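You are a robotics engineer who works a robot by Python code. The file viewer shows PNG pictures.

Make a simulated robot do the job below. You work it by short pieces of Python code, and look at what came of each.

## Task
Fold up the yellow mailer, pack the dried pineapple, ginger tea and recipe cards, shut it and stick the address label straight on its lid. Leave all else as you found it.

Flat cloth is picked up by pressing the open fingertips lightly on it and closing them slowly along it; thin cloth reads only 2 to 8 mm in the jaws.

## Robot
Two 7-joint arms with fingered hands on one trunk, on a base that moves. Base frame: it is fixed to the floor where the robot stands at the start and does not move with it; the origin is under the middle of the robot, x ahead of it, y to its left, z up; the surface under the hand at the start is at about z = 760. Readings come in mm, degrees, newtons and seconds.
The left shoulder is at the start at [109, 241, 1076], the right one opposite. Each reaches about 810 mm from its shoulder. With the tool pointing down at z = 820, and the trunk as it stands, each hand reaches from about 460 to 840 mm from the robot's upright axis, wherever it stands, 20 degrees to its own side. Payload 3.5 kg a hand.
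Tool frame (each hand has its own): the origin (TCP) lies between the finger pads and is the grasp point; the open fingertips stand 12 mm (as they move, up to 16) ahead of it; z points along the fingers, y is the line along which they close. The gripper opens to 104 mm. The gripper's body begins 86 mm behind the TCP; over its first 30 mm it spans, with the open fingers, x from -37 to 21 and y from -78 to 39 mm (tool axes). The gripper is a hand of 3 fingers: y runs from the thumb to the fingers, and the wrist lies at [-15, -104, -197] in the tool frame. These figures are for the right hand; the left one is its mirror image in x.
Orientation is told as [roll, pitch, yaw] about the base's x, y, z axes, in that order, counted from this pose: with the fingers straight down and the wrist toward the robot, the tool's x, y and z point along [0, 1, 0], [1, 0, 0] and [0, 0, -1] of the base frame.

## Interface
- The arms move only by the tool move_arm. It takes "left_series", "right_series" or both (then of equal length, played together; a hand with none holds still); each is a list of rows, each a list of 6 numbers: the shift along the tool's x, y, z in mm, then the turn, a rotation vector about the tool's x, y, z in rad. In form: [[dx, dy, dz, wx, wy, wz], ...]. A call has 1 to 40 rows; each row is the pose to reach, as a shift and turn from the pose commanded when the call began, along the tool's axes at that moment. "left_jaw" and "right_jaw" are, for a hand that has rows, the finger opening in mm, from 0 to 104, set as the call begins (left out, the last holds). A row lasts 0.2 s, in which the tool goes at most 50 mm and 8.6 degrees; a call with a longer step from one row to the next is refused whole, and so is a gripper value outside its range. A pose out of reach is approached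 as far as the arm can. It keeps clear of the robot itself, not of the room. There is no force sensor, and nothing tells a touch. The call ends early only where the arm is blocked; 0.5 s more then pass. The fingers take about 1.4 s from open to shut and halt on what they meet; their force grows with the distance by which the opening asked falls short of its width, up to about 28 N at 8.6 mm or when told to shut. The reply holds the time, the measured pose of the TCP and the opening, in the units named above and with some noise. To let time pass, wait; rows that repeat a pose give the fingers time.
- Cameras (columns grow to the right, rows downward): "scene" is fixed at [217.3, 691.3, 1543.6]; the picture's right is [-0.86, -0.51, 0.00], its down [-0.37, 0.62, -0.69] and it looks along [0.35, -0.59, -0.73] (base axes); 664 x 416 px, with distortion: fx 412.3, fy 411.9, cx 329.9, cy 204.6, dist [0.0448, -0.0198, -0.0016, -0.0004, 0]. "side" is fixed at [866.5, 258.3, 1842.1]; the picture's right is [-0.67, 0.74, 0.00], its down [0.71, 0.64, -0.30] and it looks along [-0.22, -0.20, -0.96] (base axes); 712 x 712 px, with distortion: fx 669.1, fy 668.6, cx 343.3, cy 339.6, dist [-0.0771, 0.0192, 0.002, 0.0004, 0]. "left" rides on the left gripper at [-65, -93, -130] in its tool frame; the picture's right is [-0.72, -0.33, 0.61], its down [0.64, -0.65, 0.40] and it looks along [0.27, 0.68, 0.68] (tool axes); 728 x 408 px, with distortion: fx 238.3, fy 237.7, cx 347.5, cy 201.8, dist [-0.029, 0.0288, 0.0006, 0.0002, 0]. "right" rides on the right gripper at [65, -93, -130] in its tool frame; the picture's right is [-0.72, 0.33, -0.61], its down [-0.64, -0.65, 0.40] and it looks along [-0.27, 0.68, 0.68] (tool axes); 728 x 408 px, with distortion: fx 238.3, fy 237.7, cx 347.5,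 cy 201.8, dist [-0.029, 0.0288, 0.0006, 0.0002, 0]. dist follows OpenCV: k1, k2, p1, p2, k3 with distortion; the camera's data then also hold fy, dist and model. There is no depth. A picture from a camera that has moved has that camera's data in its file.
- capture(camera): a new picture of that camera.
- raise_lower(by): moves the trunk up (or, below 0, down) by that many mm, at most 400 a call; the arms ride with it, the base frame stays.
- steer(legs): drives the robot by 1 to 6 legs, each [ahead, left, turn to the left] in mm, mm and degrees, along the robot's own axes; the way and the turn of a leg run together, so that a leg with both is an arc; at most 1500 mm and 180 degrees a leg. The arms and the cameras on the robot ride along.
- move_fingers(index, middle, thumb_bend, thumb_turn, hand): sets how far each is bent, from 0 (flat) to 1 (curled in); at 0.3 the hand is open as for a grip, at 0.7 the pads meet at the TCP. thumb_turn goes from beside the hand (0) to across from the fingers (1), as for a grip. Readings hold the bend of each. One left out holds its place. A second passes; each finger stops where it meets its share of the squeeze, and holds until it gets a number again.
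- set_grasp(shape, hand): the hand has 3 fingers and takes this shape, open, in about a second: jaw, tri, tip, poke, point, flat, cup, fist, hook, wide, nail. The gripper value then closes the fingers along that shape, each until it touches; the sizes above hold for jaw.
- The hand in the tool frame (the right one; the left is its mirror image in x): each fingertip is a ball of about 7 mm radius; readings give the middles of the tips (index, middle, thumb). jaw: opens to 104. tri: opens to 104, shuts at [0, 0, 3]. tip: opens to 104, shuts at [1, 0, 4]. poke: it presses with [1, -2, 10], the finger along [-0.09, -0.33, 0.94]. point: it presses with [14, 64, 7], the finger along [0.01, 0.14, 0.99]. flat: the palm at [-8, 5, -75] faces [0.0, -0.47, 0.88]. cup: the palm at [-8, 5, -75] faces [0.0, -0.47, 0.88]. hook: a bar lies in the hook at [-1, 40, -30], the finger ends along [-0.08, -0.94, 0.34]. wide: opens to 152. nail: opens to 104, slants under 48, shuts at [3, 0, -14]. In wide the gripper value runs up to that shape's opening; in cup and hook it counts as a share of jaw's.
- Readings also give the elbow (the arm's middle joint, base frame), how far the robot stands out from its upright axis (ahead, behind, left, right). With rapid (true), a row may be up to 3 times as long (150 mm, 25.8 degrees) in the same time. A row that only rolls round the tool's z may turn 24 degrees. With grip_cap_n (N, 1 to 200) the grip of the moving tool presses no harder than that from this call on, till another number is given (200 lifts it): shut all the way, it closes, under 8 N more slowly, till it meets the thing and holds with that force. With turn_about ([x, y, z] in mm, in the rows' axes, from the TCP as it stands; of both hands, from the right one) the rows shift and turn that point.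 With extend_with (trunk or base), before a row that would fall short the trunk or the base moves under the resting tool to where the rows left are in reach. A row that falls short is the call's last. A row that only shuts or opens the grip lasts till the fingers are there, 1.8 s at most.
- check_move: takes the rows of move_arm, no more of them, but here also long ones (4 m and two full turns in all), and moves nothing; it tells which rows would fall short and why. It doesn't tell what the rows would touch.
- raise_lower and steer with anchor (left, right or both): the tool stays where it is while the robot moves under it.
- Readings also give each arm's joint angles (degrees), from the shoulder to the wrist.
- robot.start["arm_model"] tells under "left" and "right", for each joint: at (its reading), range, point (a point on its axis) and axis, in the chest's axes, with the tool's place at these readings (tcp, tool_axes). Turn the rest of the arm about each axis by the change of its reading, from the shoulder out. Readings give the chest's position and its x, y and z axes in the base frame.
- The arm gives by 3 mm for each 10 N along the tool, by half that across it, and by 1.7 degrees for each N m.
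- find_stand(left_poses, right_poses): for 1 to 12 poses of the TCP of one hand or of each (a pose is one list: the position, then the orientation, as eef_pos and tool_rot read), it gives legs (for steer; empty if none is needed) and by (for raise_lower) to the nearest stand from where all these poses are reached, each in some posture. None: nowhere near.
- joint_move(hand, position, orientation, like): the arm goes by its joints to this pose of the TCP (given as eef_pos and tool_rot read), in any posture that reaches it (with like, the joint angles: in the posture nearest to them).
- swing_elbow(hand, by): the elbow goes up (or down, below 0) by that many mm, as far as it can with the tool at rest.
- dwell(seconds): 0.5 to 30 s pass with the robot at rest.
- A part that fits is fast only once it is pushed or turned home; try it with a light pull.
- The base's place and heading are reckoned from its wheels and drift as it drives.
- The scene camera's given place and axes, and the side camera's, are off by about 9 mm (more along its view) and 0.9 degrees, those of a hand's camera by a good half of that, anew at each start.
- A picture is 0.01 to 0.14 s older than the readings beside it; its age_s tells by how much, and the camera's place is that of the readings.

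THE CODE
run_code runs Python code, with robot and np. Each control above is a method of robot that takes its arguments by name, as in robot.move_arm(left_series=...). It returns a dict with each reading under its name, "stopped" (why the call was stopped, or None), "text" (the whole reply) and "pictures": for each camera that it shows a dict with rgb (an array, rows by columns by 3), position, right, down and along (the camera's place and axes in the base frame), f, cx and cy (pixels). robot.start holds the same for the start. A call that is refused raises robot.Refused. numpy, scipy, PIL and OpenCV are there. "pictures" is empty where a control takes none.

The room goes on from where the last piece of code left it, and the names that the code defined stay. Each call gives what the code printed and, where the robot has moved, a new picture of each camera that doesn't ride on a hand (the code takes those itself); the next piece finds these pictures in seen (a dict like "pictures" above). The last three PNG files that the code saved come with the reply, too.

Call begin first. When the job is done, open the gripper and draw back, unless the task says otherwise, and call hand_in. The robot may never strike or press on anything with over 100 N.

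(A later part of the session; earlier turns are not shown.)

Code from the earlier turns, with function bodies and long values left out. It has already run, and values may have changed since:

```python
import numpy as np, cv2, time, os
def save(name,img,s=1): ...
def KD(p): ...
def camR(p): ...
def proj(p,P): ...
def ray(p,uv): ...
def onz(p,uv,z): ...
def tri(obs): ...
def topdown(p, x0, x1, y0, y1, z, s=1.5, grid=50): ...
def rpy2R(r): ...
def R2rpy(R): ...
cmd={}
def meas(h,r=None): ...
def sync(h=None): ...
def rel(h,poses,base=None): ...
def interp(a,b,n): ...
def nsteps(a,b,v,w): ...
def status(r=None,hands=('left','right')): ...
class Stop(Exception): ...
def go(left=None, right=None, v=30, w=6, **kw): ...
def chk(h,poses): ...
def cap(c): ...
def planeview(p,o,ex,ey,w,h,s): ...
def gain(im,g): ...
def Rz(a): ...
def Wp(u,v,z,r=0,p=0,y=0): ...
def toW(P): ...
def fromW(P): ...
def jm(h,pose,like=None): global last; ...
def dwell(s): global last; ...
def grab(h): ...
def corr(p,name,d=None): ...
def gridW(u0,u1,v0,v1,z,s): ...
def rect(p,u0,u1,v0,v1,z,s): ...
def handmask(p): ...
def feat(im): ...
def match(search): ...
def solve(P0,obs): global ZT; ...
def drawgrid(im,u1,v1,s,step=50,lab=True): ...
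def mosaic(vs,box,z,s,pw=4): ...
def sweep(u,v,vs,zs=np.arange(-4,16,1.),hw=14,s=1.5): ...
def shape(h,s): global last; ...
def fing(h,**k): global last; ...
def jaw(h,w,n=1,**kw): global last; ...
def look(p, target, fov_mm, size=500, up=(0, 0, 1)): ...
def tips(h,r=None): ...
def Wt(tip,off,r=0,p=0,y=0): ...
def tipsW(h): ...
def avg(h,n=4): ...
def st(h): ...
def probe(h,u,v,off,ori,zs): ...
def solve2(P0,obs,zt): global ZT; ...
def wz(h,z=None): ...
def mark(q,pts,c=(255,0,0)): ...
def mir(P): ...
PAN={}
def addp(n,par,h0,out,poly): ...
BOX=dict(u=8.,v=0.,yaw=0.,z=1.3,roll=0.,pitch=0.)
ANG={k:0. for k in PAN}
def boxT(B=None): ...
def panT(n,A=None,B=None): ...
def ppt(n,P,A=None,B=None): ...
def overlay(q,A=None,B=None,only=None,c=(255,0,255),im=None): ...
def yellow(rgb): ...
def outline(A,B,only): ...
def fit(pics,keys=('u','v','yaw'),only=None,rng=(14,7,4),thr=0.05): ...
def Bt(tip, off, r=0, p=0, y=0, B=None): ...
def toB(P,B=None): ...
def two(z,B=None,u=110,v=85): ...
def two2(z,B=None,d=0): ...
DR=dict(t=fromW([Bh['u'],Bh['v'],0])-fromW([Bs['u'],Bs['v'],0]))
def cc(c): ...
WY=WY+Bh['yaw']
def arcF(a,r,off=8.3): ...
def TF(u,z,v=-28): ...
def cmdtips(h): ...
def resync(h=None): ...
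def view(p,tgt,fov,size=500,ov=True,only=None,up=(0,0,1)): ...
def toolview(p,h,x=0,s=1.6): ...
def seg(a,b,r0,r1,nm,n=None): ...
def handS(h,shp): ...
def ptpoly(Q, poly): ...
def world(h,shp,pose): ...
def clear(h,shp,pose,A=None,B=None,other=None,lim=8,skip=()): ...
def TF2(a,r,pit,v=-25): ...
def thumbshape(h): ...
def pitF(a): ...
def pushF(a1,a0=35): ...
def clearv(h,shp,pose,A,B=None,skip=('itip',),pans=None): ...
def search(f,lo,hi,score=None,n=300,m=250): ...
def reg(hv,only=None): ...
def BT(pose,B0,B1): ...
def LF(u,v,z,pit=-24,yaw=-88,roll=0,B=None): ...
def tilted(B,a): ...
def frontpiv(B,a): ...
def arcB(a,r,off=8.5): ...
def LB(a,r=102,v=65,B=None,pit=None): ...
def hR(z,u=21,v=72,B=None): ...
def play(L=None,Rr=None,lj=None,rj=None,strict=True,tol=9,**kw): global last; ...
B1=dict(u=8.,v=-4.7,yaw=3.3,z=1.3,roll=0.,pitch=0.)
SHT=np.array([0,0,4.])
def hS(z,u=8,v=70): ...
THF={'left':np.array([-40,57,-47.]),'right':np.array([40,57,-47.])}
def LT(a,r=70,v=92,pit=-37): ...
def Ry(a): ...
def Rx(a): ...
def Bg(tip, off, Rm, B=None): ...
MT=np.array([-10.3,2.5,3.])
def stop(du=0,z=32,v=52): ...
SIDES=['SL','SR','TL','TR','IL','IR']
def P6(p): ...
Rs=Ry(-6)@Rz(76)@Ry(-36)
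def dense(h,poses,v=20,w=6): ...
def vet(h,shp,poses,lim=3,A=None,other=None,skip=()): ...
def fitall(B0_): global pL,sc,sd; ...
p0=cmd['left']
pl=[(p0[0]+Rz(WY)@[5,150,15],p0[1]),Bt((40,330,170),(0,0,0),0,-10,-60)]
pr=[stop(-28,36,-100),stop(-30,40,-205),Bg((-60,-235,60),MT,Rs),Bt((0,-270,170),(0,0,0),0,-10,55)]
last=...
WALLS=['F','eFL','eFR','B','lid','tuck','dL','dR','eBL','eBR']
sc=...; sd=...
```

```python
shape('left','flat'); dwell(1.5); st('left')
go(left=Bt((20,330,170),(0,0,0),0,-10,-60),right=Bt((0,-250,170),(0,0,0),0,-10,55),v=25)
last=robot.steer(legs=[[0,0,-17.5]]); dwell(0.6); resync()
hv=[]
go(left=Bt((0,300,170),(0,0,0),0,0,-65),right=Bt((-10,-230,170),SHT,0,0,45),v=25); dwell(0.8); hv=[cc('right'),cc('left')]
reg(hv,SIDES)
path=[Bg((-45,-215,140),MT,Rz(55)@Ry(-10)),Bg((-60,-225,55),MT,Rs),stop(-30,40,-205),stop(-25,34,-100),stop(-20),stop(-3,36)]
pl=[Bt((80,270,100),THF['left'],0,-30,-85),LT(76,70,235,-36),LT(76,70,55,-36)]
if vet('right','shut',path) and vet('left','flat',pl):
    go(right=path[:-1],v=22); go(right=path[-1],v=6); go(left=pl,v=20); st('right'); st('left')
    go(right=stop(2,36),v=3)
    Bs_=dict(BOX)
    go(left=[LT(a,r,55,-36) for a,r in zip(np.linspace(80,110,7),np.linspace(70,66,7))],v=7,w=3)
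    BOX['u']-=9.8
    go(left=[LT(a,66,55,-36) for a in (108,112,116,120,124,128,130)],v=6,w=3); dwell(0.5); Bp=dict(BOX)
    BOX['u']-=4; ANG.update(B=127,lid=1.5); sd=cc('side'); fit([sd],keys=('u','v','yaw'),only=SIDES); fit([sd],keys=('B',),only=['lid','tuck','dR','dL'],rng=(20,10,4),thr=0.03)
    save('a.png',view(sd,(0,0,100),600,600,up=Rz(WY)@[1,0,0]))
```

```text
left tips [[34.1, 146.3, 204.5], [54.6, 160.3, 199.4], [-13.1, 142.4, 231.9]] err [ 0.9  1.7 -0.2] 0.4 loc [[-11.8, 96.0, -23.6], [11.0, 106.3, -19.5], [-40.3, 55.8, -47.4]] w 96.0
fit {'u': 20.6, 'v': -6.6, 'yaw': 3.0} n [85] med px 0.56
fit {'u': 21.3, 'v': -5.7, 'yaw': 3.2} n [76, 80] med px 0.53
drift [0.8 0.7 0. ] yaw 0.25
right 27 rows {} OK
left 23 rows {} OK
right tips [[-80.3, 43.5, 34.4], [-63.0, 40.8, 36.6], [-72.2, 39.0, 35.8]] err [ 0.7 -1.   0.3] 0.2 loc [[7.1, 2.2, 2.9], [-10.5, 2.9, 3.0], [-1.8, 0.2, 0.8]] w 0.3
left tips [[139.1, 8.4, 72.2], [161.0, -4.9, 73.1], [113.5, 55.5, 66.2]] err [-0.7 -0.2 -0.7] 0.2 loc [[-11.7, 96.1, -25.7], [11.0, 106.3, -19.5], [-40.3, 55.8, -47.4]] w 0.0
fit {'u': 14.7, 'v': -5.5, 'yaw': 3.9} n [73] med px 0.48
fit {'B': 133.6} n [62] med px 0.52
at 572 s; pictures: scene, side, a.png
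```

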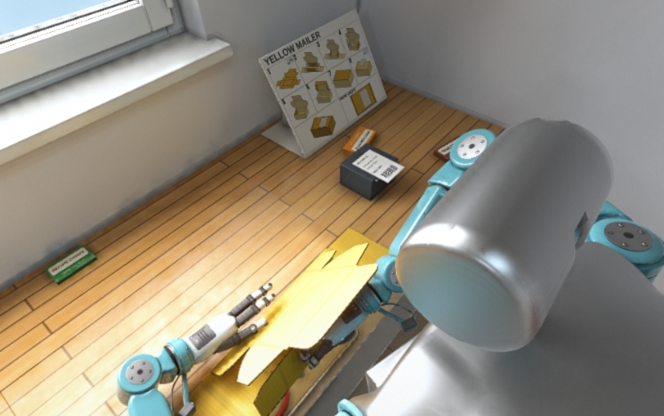

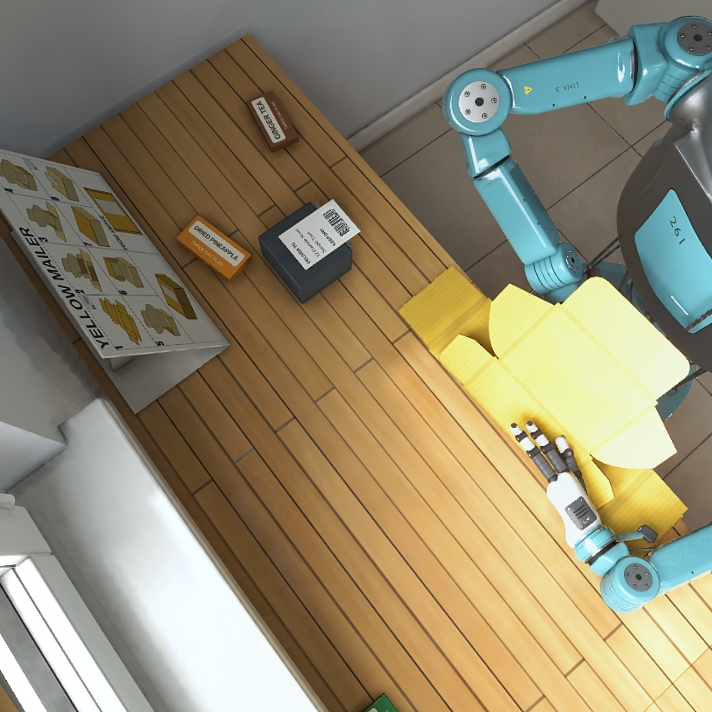

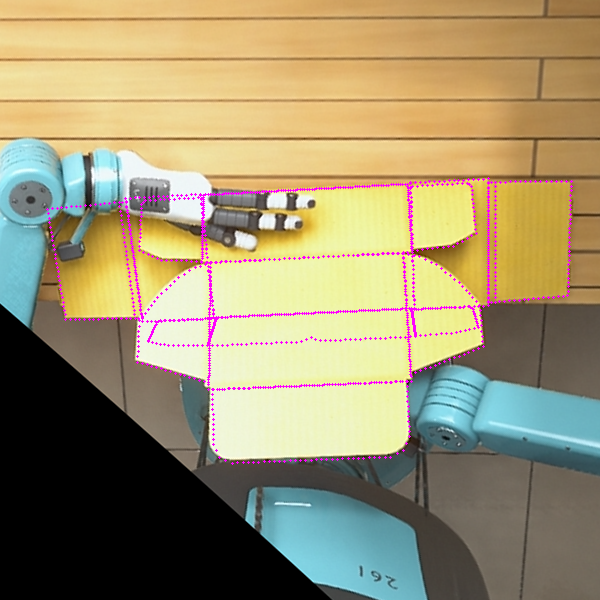

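```python
BOX.update(Bp)
go(left=[LT(a,67,55,-36) for a in (125,118,110,100,90,80,72,66)],v=7,w=3)
BOX.update(Bs_); go(right=stop(-22,36),v=8); ANG.update(B=90,lid=0)
p0=cmd['left']
pl=[(p0[0]+Rz(WY)@[5,170,15],p0[1]),Bt((40,330,170),(0,0,0),0,-10,-60)]
pr=[stop(-28,36,-100),stop(-30,40,-205),Bg((-60,-235,60),MT,Rs),Bt((0,-270,170),(0,0,0),0,-10,55)]
if vet('left','flat',pl) and vet('right','shut',pr):
    go(left=pl,v=25); go(right=pr,v=25)
    last=robot.steer(legs=[[0,0,17.5]]); dwell(0.6); resync()
    shape('left','jaw'); dwell(1.5); shape('left','point'); dwell(1); st('left')
    hv=[]
    for a,b in [((0,270,170,0,0,-60),(0,-270,170,0,0,60)),((-50,220,190,0,5,-35),(-50,-220,190,0,5,35))]:
        go(left=Bt(a[:3],(0,0,0),*a[3:]),right=Bt(b[:3],(0,0,0),*b[3:]),v=30,w=7); dwell(0.8); hv+=[cc('left'),cc('right')]
    reg(hv,SIDES); fit(hv,keys=('F','B','lid'),only=WALLS,rng=(12,8,4))
```

```text
left 21 rows {} OK
right 25 rows {} OK
left tips [[-38.8, 402.0, 182.7], [-84.0, 470.6, 228.7], [-68.8, 420.3, 203.5]] err [-1.2  1.1  1.6] 0.0 loc [[-13.4, 62.2, 0.3], [11.0, -7.0, -58.7], [-18.3, 31.5, -26.3]] w 0.0
fit {'u': 16.4, 'v': -73.2, 'yaw': 2.3} n [23] med px 0.56
fit {'u': 16.8, 'v': -75.7, 'yaw': 2.5} n [10, 7, 3, 4] med px 0.45
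drift [-0.1 -2.5  0. ] yaw 0.22
fit {'F': 97.6, 'B': 90.0, 'lid': 0.0} n [16, 8, 11, 9] med px 0.86
at 602 s; pictures: scene, side
```

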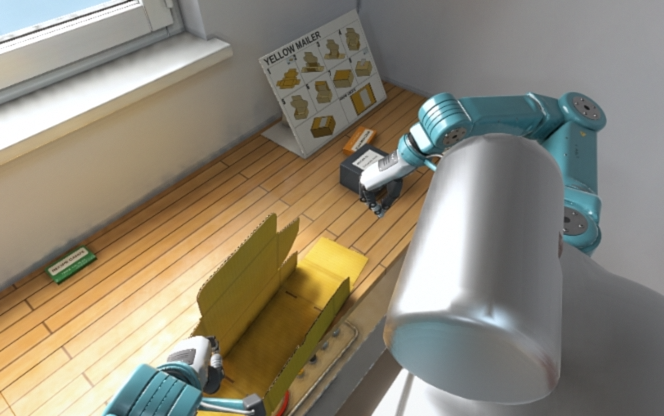

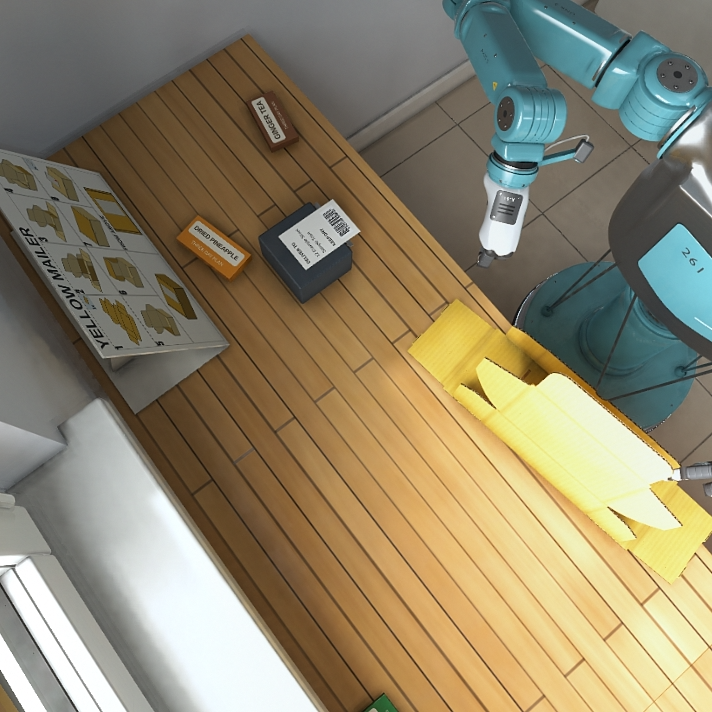

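```python
DR['t']=DR['t']-np.array([-0.1,-2.5,0])
sd=cc('side'); c=toW(onz(sd,[(408,350),(457,299),(671,583)],762)); print(c)
def initbox(Pw,Pm):
    Pw=np.array(Pw)[:,:2]; Pm=np.array(Pm,float); a=Pm-Pm.mean(0); b=Pw-Pw.mean(0)
    y=np.degrees(np.arctan2((a[:,0]*b[:,1]-a[:,1]*b[:,0]).sum(),(a*b).sum())); t=Pw.mean(0)-Rz(y)[:2,:2]@Pm.mean(0); BOX.update(u=t[0],v=t[1],yaw=y); print(BOX)
initbox(c,[(64.5,-277.5),(-64.5,-277.5),(64.5,277.5)])
ANG.update(F=93,B=92,lid=0)
reg(hv,SIDES); sc=cc('scene'); fit(hv+[sc],keys=('F','B','lid'),only=WALLS,rng=(20,12,8,4))
save('a.png',np.hstack([overlay(hv[0]),overlay(hv[1])])); save('b.png',view(sd,(20,40,50),650,600,up=Rz(WY)@[1,0,0]))
```

```text
[[ 127.66629826 -211.35309535    2.        ]
 [   2.54322398 -231.37439966    2.        ]
 [  35.72193291  332.70093334    2.        ]]
{'u': np.float64(18.620060713746746), 'v': np.float64(50.9162185654109), 'yaw': np.float64(9.642773272367005), 'z': 1.3, 'roll': 0.0, 'pitch': 0.0}
fit {'u': 19.6, 'v': 50.0, 'yaw': 9.7} n [88] med px 0.29
fit {'u': 18.6, 'v': 49.7, 'yaw': 10.2} n [71, 70, 55, 32] med px 0.52
drift [-1.  -0.1  0. ] yaw 0.52
fit {'F': 92.5, 'B': 97.9, 'lid': -1.0} n [115, 113, 106, 94, 141] med px 0.63
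at 602 s; pictures: a.png, b.png
```

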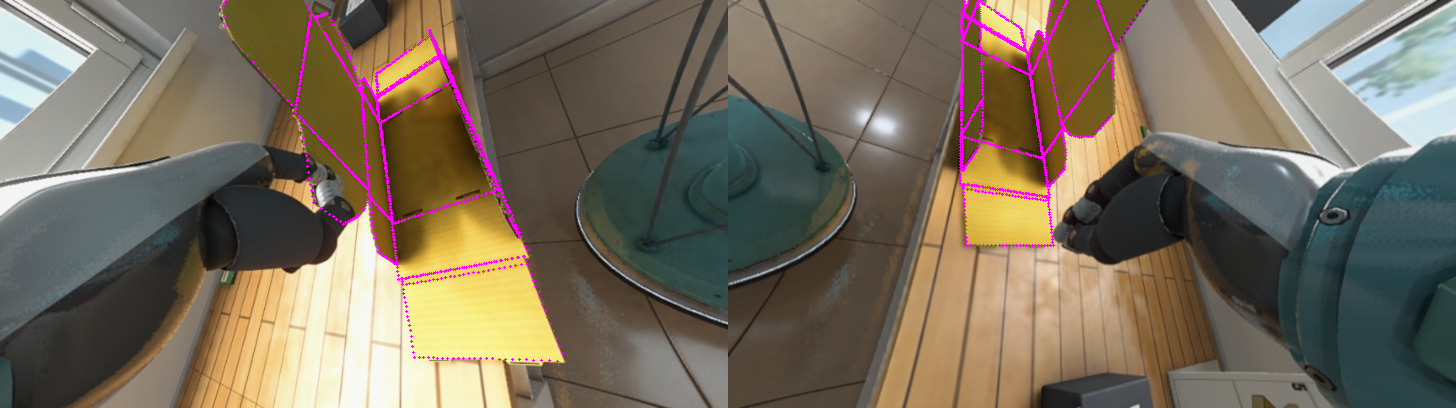

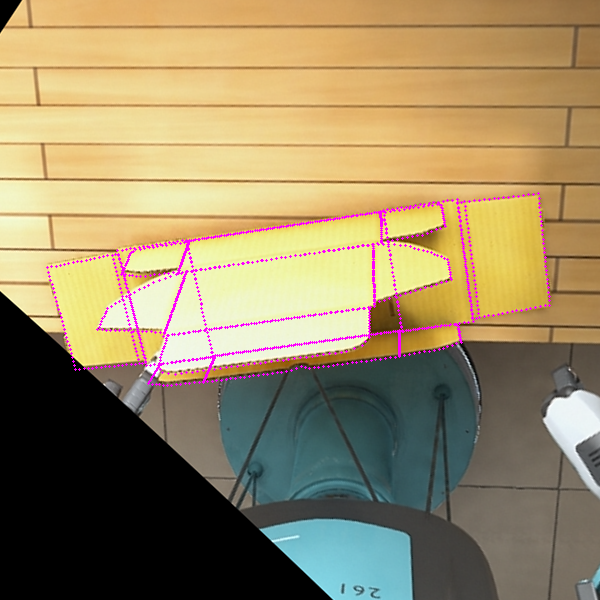

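```python
PT={'left':np.array([-14,62,0.]),'right':np.array([14,62,0.])}
SG={'left':1,'right':-1}
def holdp(h,u,v,z,yaw=45,pit=-6): return Bt((u,v,z),SHT,0,pit,-SG[h]*yaw)
def hold_on(h,u,v,z=4.5,yaw=45,pit=-6,top=125):
    path=[holdp(h,u,v,top,yaw,pit),holdp(h,u,v,18,yaw,pit)]
    if not vet(h,'shut',path): raise Stop('hold path')
    go(**{h:path},v=22); go(**{h:holdp(h,u,v,z,yaw,pit)},v=5); st(h)
go(right=holdp('right',-30,-120,140),v=25)
hold_on('right',-5,15)
def LP(u,v,z,yaw=-70,pit=-40,h='left'): return Bt((u,v*SG[h],z),PT[h],0,pit,yaw*SG[h])
path=[LP(0,150,165,-55),LP(35,85,160,-55)]
if vet('left','point',path,other=('shut',cmd['right'])):
    go(left=path,v=20); go(left=LP(92,85,160,-55),v=6); dwell(0.5)
    ANG['B']=80; sc=cc('scene'); sd=cc('side'); fit([sc,sd],keys=('B','lid'),only=['B','lid','tuck','dR','eBR','dL'],rng=(20,10,4))
    go(left=LP(35,85,160,-55),v=5); go(left=LP(0,190,165,-55),v=20); dwell(1)
    ANG.update(B=91,lid=0); sc=cc('scene'); sd=cc('side'); pL=cc('left'); fit([sd],only=SIDES); fit([sc,sd,pL],keys=('B','lid'),only=['B','lid','tuck','dR','eBR','dL'],rng=(20,10,4))
    save('a.png',np.hstack([view(sc,(50,50,100),500,408),overlay(pL)]))
```

```text
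right 13 rows {} OK
right tips [[6.7, 66.9, 10.9], [21.5, 60.8, 11.1], [13.5, 63.6, 14.3]] err [0.3 0.4 5.2] 0.4 loc [[5.5, -0.1, 2.8], [-10.2, 3.3, 3.0], [-2.0, 1.4, -0.4]] w 0.3
left 12 rows {} left hand would fall short: row 1, 2, 3, 4, 5, 6, 7, 8, 9, 10, 11, 12 (row 1: joint 4 at its end (1 is at the shoulder); short by 8.0 mm and 5.0 degrees; another posture of the arm reaches the last pose; with extend_with the robot looks for a place from which
at 608 s; pictures: scene, side
```

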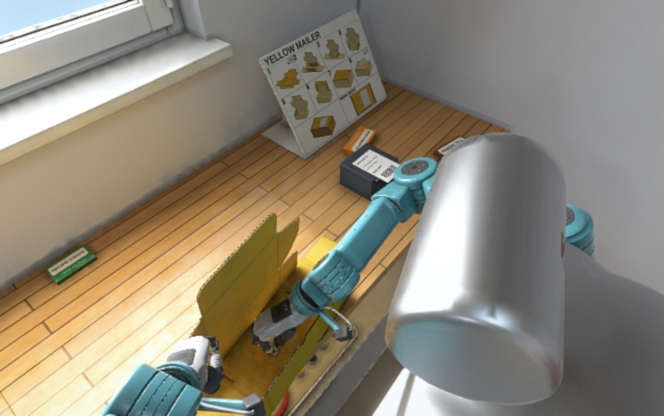

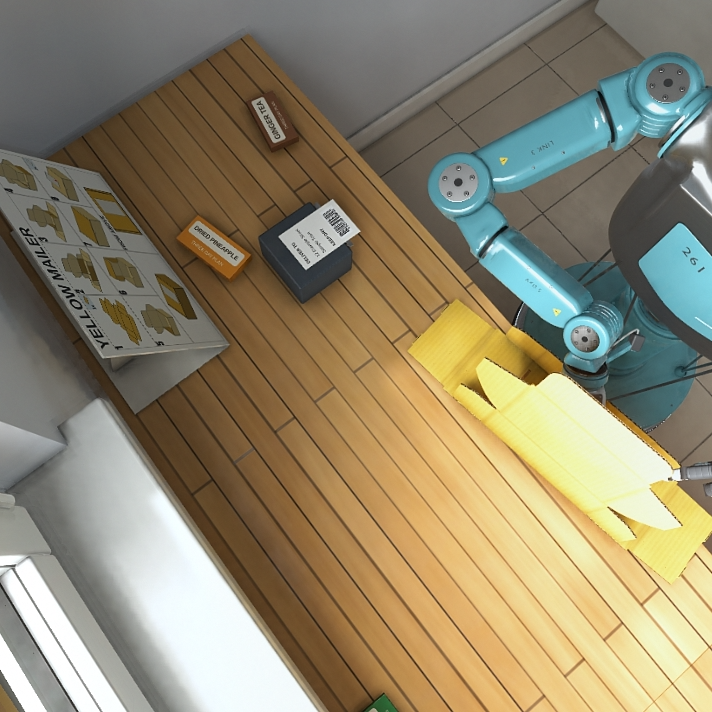

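```python
def sw(h,pose):
    C=np.array(last['chest position']); Ax=np.array(last['chest axes']); sh=C+np.array([20,240.5*SG[h],0])@Ax
    return round(float(np.linalg.norm(pose[0]+pose[1]@np.array([15*SG[h],-104,-197.])-sh)))
path=[LP(-10,190,175,-80,-15),LP(10,150,165,-82,-30),LP(35,85,160,-82,-35)]
print([sw('left',q_) for q_ in [cmd['left']]+path])
push=LP(94,85,160,-82,-35)
print(clear('left','point',push,dict(ANG,B=80),lim=3))
if vet('left','point',path,other=('shut',cmd['right'])):
    go(left=path,v=20); go(left=push,v=6); dwell(0.5)
    ANG['B']=80; sc=cc('scene'); sd=cc('side'); fit([sc,sd],keys=('B','lid'),only=['B','lid','tuck','dR','eBR'],rng=(20,10,4))
    go(left=path[-1],v=5); go(left=LP(10,190,165,-82,-25),v=20); dwell(1)
    ANG.update(B=91,lid=0); sc=cc('scene'); sd=cc('side'); pL=cc('left'); fit([sd],only=SIDES); fit([sc,sd,pL],keys=('B','lid'),only=['B','lid','tuck','dR','eBR','dL'],rng=(20,10,4))
    save('a.png',np.hstack([view(sc,(50,50,100),500,408),overlay(pL)]))
```

```text
[237, 327, 350, 360]
{'lid:itip': -2.0, 'lid:i2': 0.1, 'dL:m1': -5.8, 'dL:mtip': -3.0, 'dL:m2': -1.3, 'dL:i2': 1.3, 'dL:itip': 2.2}
left 15 rows {'dL:m1': (-7.9, 14), 'dL:m2': (-8.6, 14), 'dL:mtip': (-5.8, 14)} OK
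at 608 s; pictures: scene, side
```

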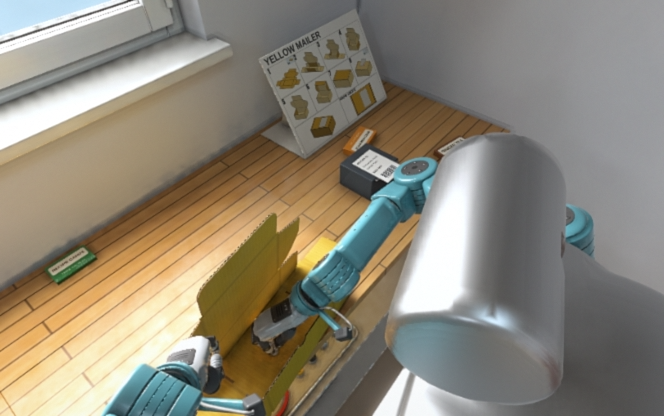

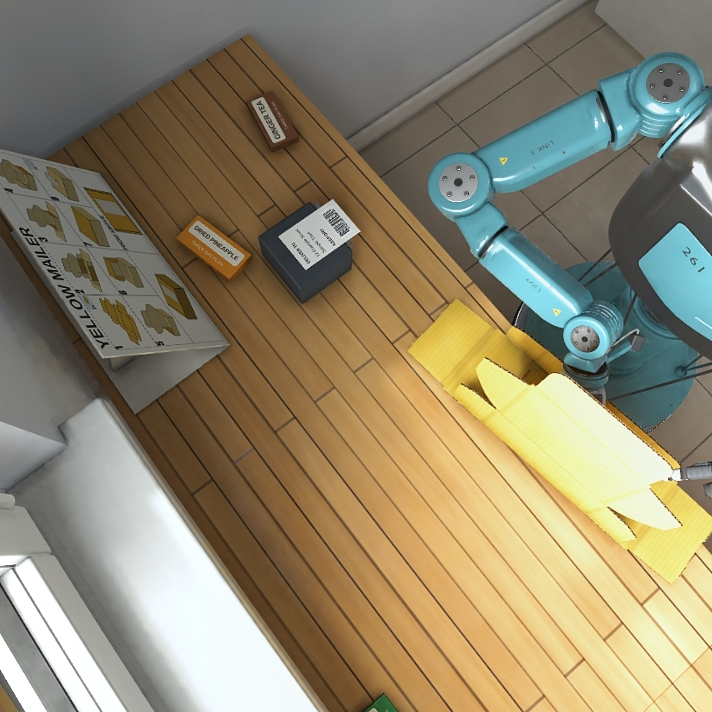

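```python
path=[LP(-10,190,175,-80,-15),LP(10,150,165,-72,-25),LP(28,85,160,-62,-25)]
push=LP(96,85,160,-62,-25)
print([sw('left',q_) for q_ in path])
if vet('left','point',path,other=('shut',cmd['right'])):
    go(left=path,v=20); go(left=push,v=6); dwell(0.5)
    ANG['B']=80; sc=cc('scene'); sd=cc('side'); fit([sc,sd],keys=('B','lid'),only=['B','lid','tuck','dR','eBR'],rng=(20,10,4))
    go(left=path[-1],v=5); go(left=LP(10,190,165,-82,-25),v=20); dwell(1)
    ANG.update(B=91,lid=0); sc=cc('scene'); sd=cc('side'); pL=cc('left'); fit([sd],only=SIDES); fit([sc,sd,pL],keys=('B','lid'),only=['B','lid','tuck','dR','eBR','dL'],rng=(20,10,4))
    save('a.png',np.hstack([view(sc,(50,50,100),500,408),overlay(pL)]))
```

```text
[327, 306, 263]
left 15 rows {} OK
fit {'B': 78.5, 'lid': -0.4} n [86, 44] med px 0.73
fit {'u': 18.7, 'v': 49.7, 'yaw': 9.7} n [87] med px 0.31
fit {'B': 82.2, 'lid': 3.4} n [102, 37, 72] med px 0.62
at 621 s; pictures: scene, side, a.png
```

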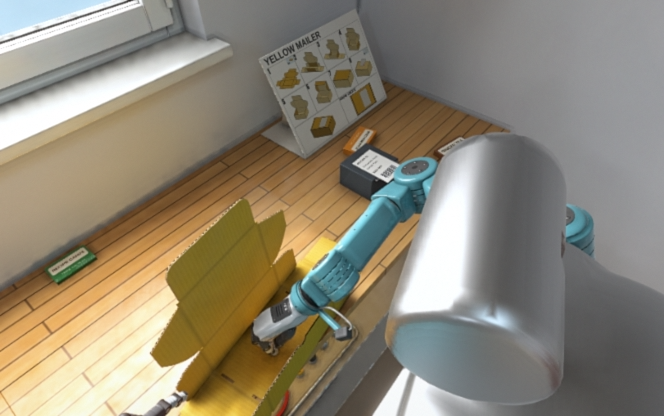

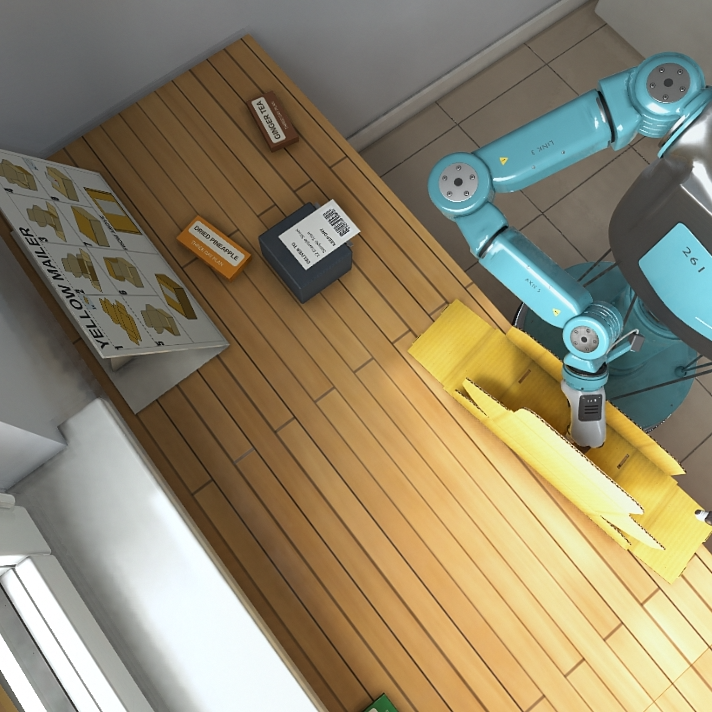

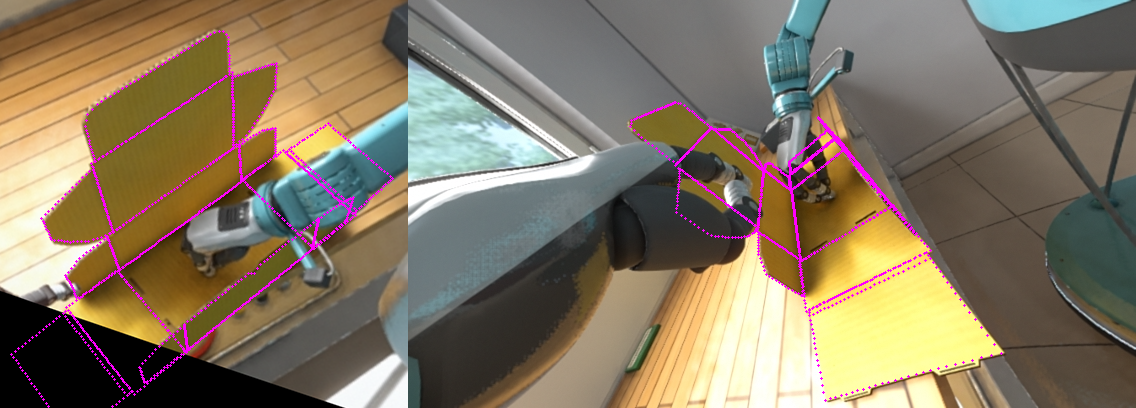

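```python
def earp(h,wall,phi,r=50,z=48,yaw=-84,pit=-42,off=8.3,du=0):
    f=np.radians(phi); s=1 if wall=='B' else -1
    u=s*(71+du-r*np.sin(f)+off*np.cos(f)); v=108+r*np.cos(f)+off*np.sin(f)
    return LP(u,v,z,yaw,pit,h)
def earcheck(h,wall,phis,**k):
    n='e'+wall+('L' if h=='left' else 'R'); o='right' if h=='left' else 'left'
    for phi in phis:
        A=dict(ANG,B=90); A[n]=phi; print(phi,clear(h,'point',earp(h,wall,phi,**k),A,other=('shut',cmd[o]),lim=3))
earcheck('left','B',(0,30,60,90,110,130))
path=[LP(40,230,110,-84,-35),LP(102,215,50,-84,-42),LP(100,158,48,-84,-42)]
ok=vet('left','point',path); print(chk('left',path+[earp('left','B',p_) for p_ in range(0,131,10)])[:200])
```

```text
0 {'eBL:itip': -0.3, 'eBL:i2': -0.9}
30 {'eBL:itip': 0.0}
60 {'eBL:itip': -0.0}
90 {'eBL:itip': 0.0}
110 {'eBL:itip': 0.0}
130 {'eBL:itip': -0.0}
left 13 rows {} OK
every row is in reach
left fingertips at the last pose, as now bent (base frame): [[528.0, 514.0, 809.0], [544.0, 606.0, 805.0], [520.0, 555.0, 808.0]]
at 621 s; pictures: scene, side
```

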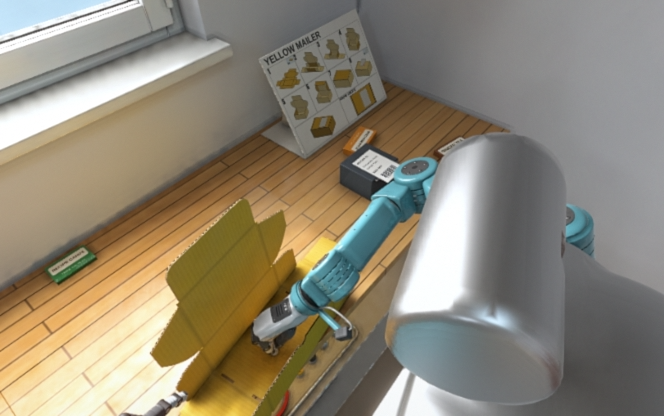

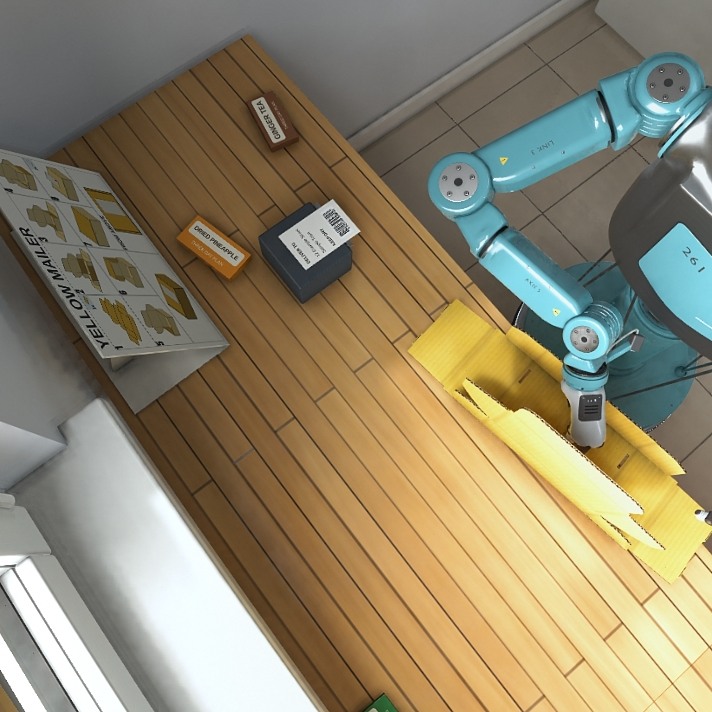

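```python
def foldear(h,wall,pk=130,yaw=-84,show=True):
    n='e'+wall+('L' if h=='left' else 'R'); o='right' if h=='left' else 'left'
    go(**{h:[earp(h,wall,p_,yaw=yaw) for p_ in np.arange(0,pk+0.1,pk/13)]},v=8); dwell(0.5); st(h); st(o)
    ANG[n]=pk-4; ANG['B']=90; i1=cc(h); s1=cc('scene'); a=view(s1,toW(ppt(n,[PAN[n]['poly'].mean(0)])[0]),260,400) if h=='right' else None
    b=view(i1,toW(ppt(n,[PAN[n]['poly'].mean(0)])[0]),220,400)
    go(**{h:[earp(h,wall,p_,yaw=yaw) for p_ in (120,110,100,90,80)]+[earp(h,wall,80,off=45,z=75,yaw=yaw)]},v=10); dwell(0.5)
    ANG[n]=90; i2=cc(h); sd=cc('side'); fit([sd],only=SIDES); c=view(i2,toW(ppt(n,[PAN[n]['poly'].mean(0)])[0]),220,400)
    d=view(sd,toW(ppt(n,[PAN[n]['poly'].mean(0)])[0]),220,400,up=Rz(WY)@[1,0,0])
    save('a.png',np.hstack([b,c,d]))
go(left=path,v=18); foldear('left','B')
```

```text
left tips [[32.1, 132.3, 52.2], [30.5, 227.9, 44.6], [16.7, 172.7, 46.7]] err [-1.  -1.5 -0.7] 0.2 loc [[-13.1, 66.7, -2.2], [11.0, -7.0, -58.7], [-17.1, 31.1, -27.0]] w 0.0
right tips [[5.2, 63.7, 10.6], [20.0, 57.7, 11.3], [13.7, 63.2, 13.3]] err [ 0.2 -0.6  4.6] 0.4 loc [[5.4, -2.7, 2.2], [-10.2, 1.0, 2.0], [-1.9, 2.1, 0.0]] w 0.3
fit {'u': 17.1, 'v': 44.1, 'yaw': 7.5} n [14] med px 1.0
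at 634 s; pictures: scene, side, a.png
```

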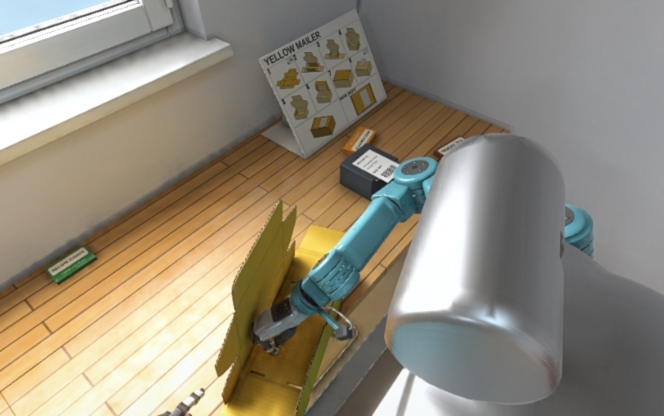

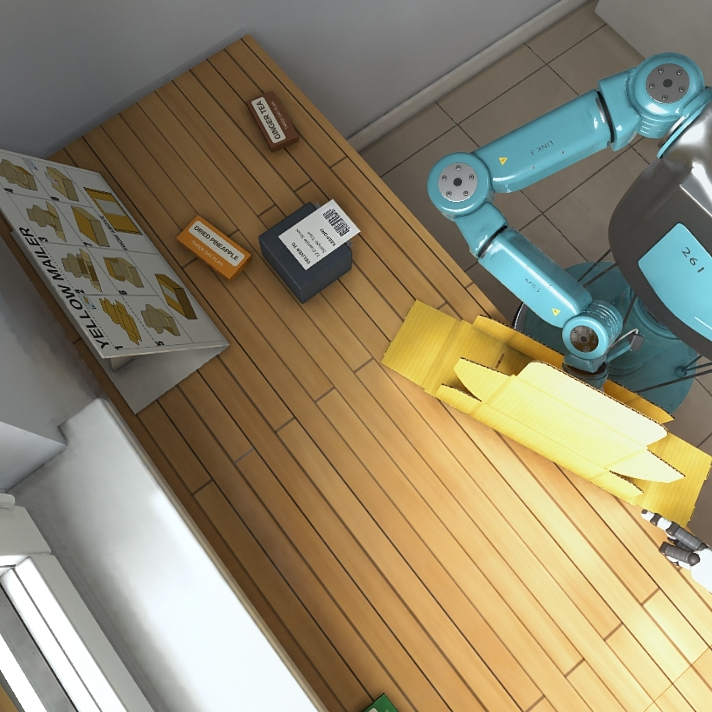

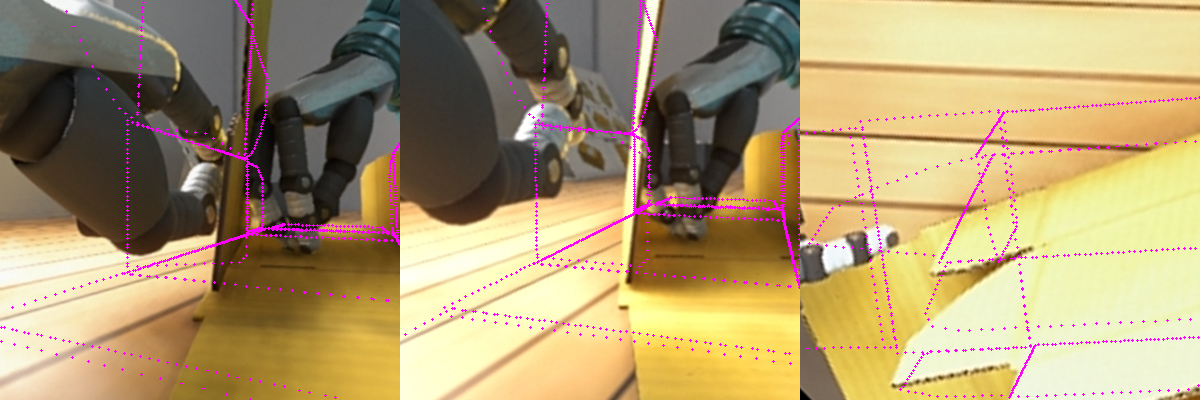

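```python
sd=cc('side'); c=toW(onz(sd,[(382,362),(416,299),(690,525)],762)); print(c)
initbox(c,[(64.5,-277.5),(-64.5,-277.5),(64.5,277.5)]); ANG.update(eBL=0,B=92,lid=0)
fit([sd],only=SIDES); sc=cc('scene'); fit([sd,sc],keys=('B','F'),only=WALLS,rng=(15,8,4)); print(toB(tips('right')),toB(tips('left')))
go(left=(cmd['left'][0]+Rz(WY)@[10,60,90],cmd['left'][1]),v=20)
shape('left','jaw'); dwell(1.5); shape('left','wide'); dwell(1.5)
WT=[]
for w in (152,130,110,90,70,50,30):
    jaw('left',w); dwell(1.2); WT.append((w,last['left_grip_width'],last['left_fingertips'])); print(WT[-1])
save('a.png',view(sd,(20,40,50),650,600,up=Rz(WY)@[1,0,0]))
```

```text
[[ 174.42171331 -221.65394855    2.        ]
 [  58.20649291 -274.30074102    2.        ]
 [ -52.25382761  288.57220876    2.        ]]
{'u': np.float64(2.7527157184804025), 'v': np.float64(6.549086414234537), 'yaw': np.float64(24.081505049045592), 'z': 1.3, 'roll': 0.0, 'pitch': 0.0}
fit {'u': 7.7, 'v': 6.0, 'yaw': 23.3} n [90] med px 0.3
fit {'B': 96.1, 'F': 93.5} n [80, 143] med px 0.74
[[20.49282873 54.10283041 10.59319077]
 [31.82780709 42.78265503 11.27281914]
 [28.18862814 50.30574074 13.33668879]] [[ 93.70824191 186.82713738  74.94569756]
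 [130.95217296 273.18564839  72.73048308]
 [ 96.49989797 227.84402539  74.54375955]]
(152, 151.4, [[-6.2, 81.6, -14.4], [11.6, 83.0, -12.6], [-0.3, -84.2, -15.0]])
(130, 130.3, [[-5.5, 71.7, -5.4], [11.6, 71.9, -4.2], [0.3, -71.6, -5.1]])
(110, 110.8, [[-5.5, 61.9, 0.9], [10.9, 62.0, 2.9], [0.5, -62.1, -0.5]])
(90, 93.0, [[-5.9, 51.8, 3.7], [11.0, 51.2, 4.5], [-0.5, -53.3, 2.6]])
(70, 72.7, [[-6.3, 42.2, 4.2], [10.7, 42.3, 4.6], [0.4, -43.0, 3.5]])
(50, 50.1, [[-6.4, 32.6, 4.0], [10.7, 32.3, 4.3], [0.8, -32.9, 2.8]])
(30, 30.2, [[-5.8, 22.0, 4.1], [10.8, 21.2, 3.9], [-0.2, -23.2, 2.3]])
at 657 s; pictures: scene, side, a.png
```

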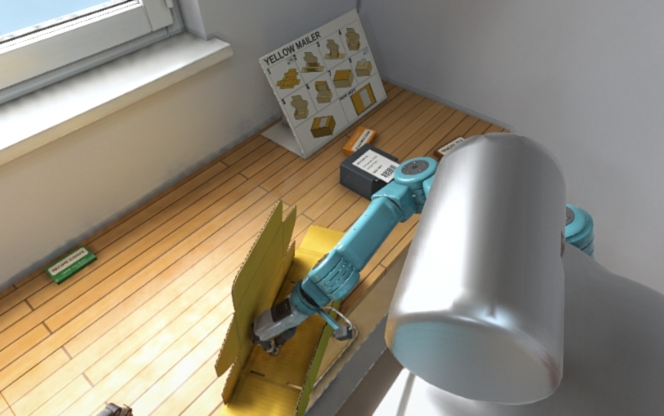

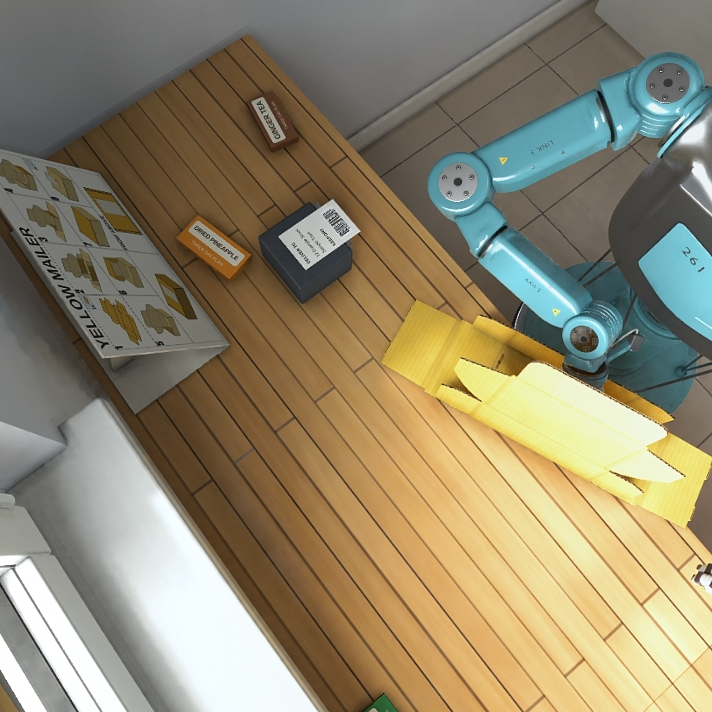

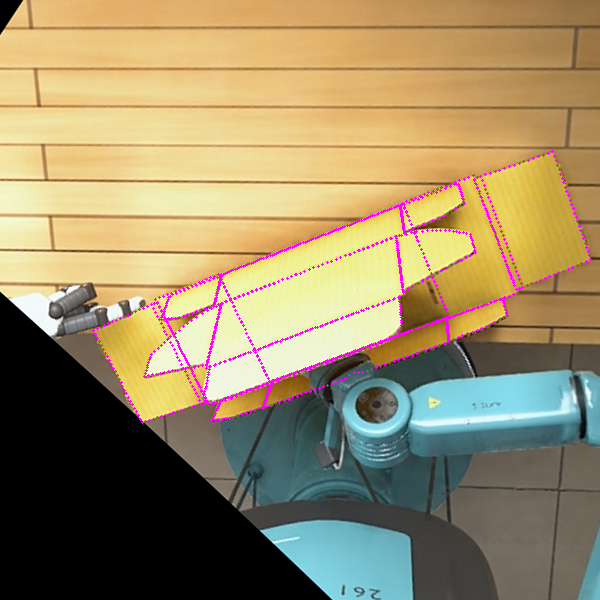

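```python
p0=cmd['right']; go(right=[(p0[0]+[0,0,40],p0[1]),(p0[0]+Rz(WY)@[-15,0,125],p0[1])],v=15); go(right=Wp(-20,-200,190,0,-5,50),v=25)
shape('left','jaw'); dwell(1); shape('left','point'); dwell(1.5); st('left')
B1=dict(BOX,u=52,v=12,yaw=3)
def e0(B,du=0,z=48,yaw=-96): return Bt((-81+du,160,z),PT['left'],0,-42,yaw,B)
Bm=[{k:BOX[k]+(B1[k]-BOX[k])*t for k in BOX} for t in (0.25,0.5,0.75,1)]
path=[Bt((-90,230,120),PT['left'],0,-35,-100),e0(BOX,-18,100,-100),e0(BOX,-18,48,-100)]
print([sw('left',q_) for q_ in path])
if vet('left','point',path):
    go(left=path,v=20); go(left=[e0(B,0,48,y) for B,y in zip([BOX]+Bm,(-100,-97,-94,-90,-86))],v=7,w=3); go(left=e0(B1,-15,48,-86),v=10)
    BOX.update(B1); sd=cc('side'); fit([sd],only=SIDES,rng=(25,14,7,4))
    save('a.png',view(sd,(20,40,50),650,600,up=Rz(WY)@[1,0,0]))
```

```text
NOTE: right hand out of reach, approached as far as the arm can: row 7 (row 7: joint 4 at its end (1 is at the shoulder); short by 22.0 mm and 1.0 degrees) {'right hand out of reach, approached as far as the arm can': 'row 7 (row 7: joint 4 at its end (1 is at the shoulder); short by 22.0 mm and 1.0 degrees)'}
OFF right 120.9 2.5 cmd diff 119.0
Traceback (most recent call last):
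  File "code79", line 2, in <module>
    p0=cmd['right']; go(right=[(p0[0]+[0,0,40],p0[1]),(p0[0]+Rz(WY)@[-15,0,125],p0[1])],v=15); go(right=Wp(-20,-200,190,0,-5,50),v=25)
                                                                                               ~~^^^^^^^^^^^^^^^^^^^^^^^^^^^^^^^^^^^^^
  File "code3", line 57, in go
    return play(L or None,Rr or None,**kw)
  File "code50", line 26, in play
    if strict: raise Stop(last['stopped'] or 'fell short')
               ^^^^^^^^^^^^^^^^^^^^^^^^^^^^^^^^^^^^^^^^^^^
Stop: fell short
at 661 s; pictures: scene, side
```

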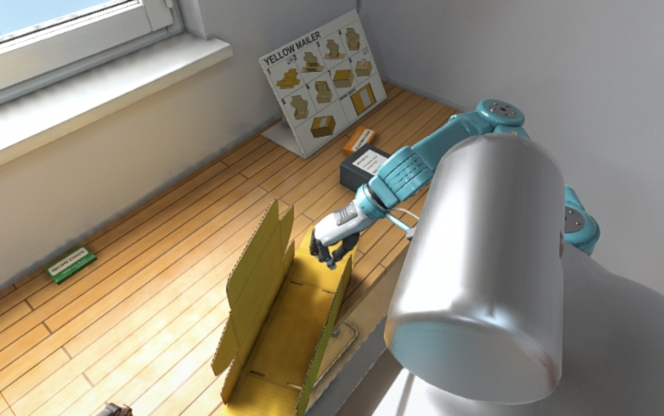

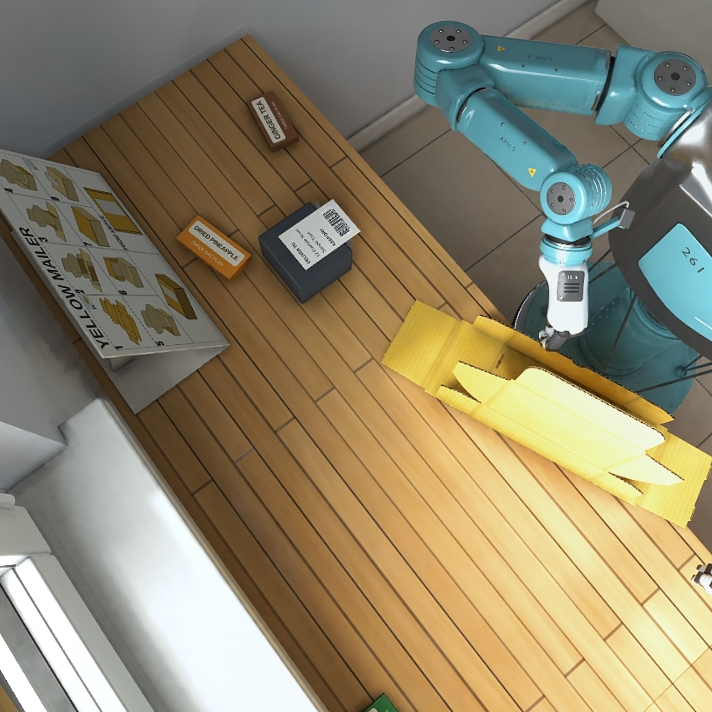

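```python
pr=[Wp(20,-150,170,0,0,60),Wp(30,-250,170,0,0,60)]
if vet('right','shut',pr): go(right=pr,v=25)
shape('left','jaw'); dwell(1); shape('left','point'); dwell(1.5); st('left')
sd=cc('side'); fit([sd],only=SIDES)
B1=dict(BOX,u=52,v=12,yaw=3)
def e0(B,du=0,z=48,yaw=-96): return Bt((-81+du,160,z),PT['left'],0,-42,yaw,B)
Bm=[{k:BOX[k]+(B1[k]-BOX[k])*t for k in BOX} for t in (0.25,0.5,0.75,1)]
path=[Bt((-70,240,110),PT['left'],0,-38,-105),e0(BOX,-18,95,-104),e0(BOX,-18,48,-102)]
print([sw('left',q_) for q_ in path])
if vet('left','point',path):
    go(left=path,v=20); go(left=[e0(B,0,48,y) for B,y in zip([BOX]+Bm,(-102,-98,-94,-90,-86))],v=7,w=3); go(left=e0(B1,-15,48,-86),v=10)
    BOX.update(B1); sd=cc('side'); fit([sd],only=SIDES,rng=(25,14,7,4))
    save('a.png',view(sd,(20,40,50),650,600,up=Rz(WY)@[1,0,0]))
```

```text
right 10 rows {} OK
left tips [[32.1, 274.3, 160.6], [29.6, 367.1, 162.1], [15.9, 313.1, 164.7]] err [ 0.6  0.5 -0.2] 0.0 loc [[-13.0, 59.0, 3.2], [9.6, -7.0, -58.0], [-18.1, 30.7, -27.7]] w 0.0
fit {'u': 8.0, 'v': 6.4, 'yaw': 23.2} n [92] med px 0.4
[310, 283, 311]
left 18 rows {} OK
fit {'u': 46.4, 'v': 18.5, 'yaw': 3.8} n [97] med px 0.28
at 678 s; pictures: scene, side, a.png
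```

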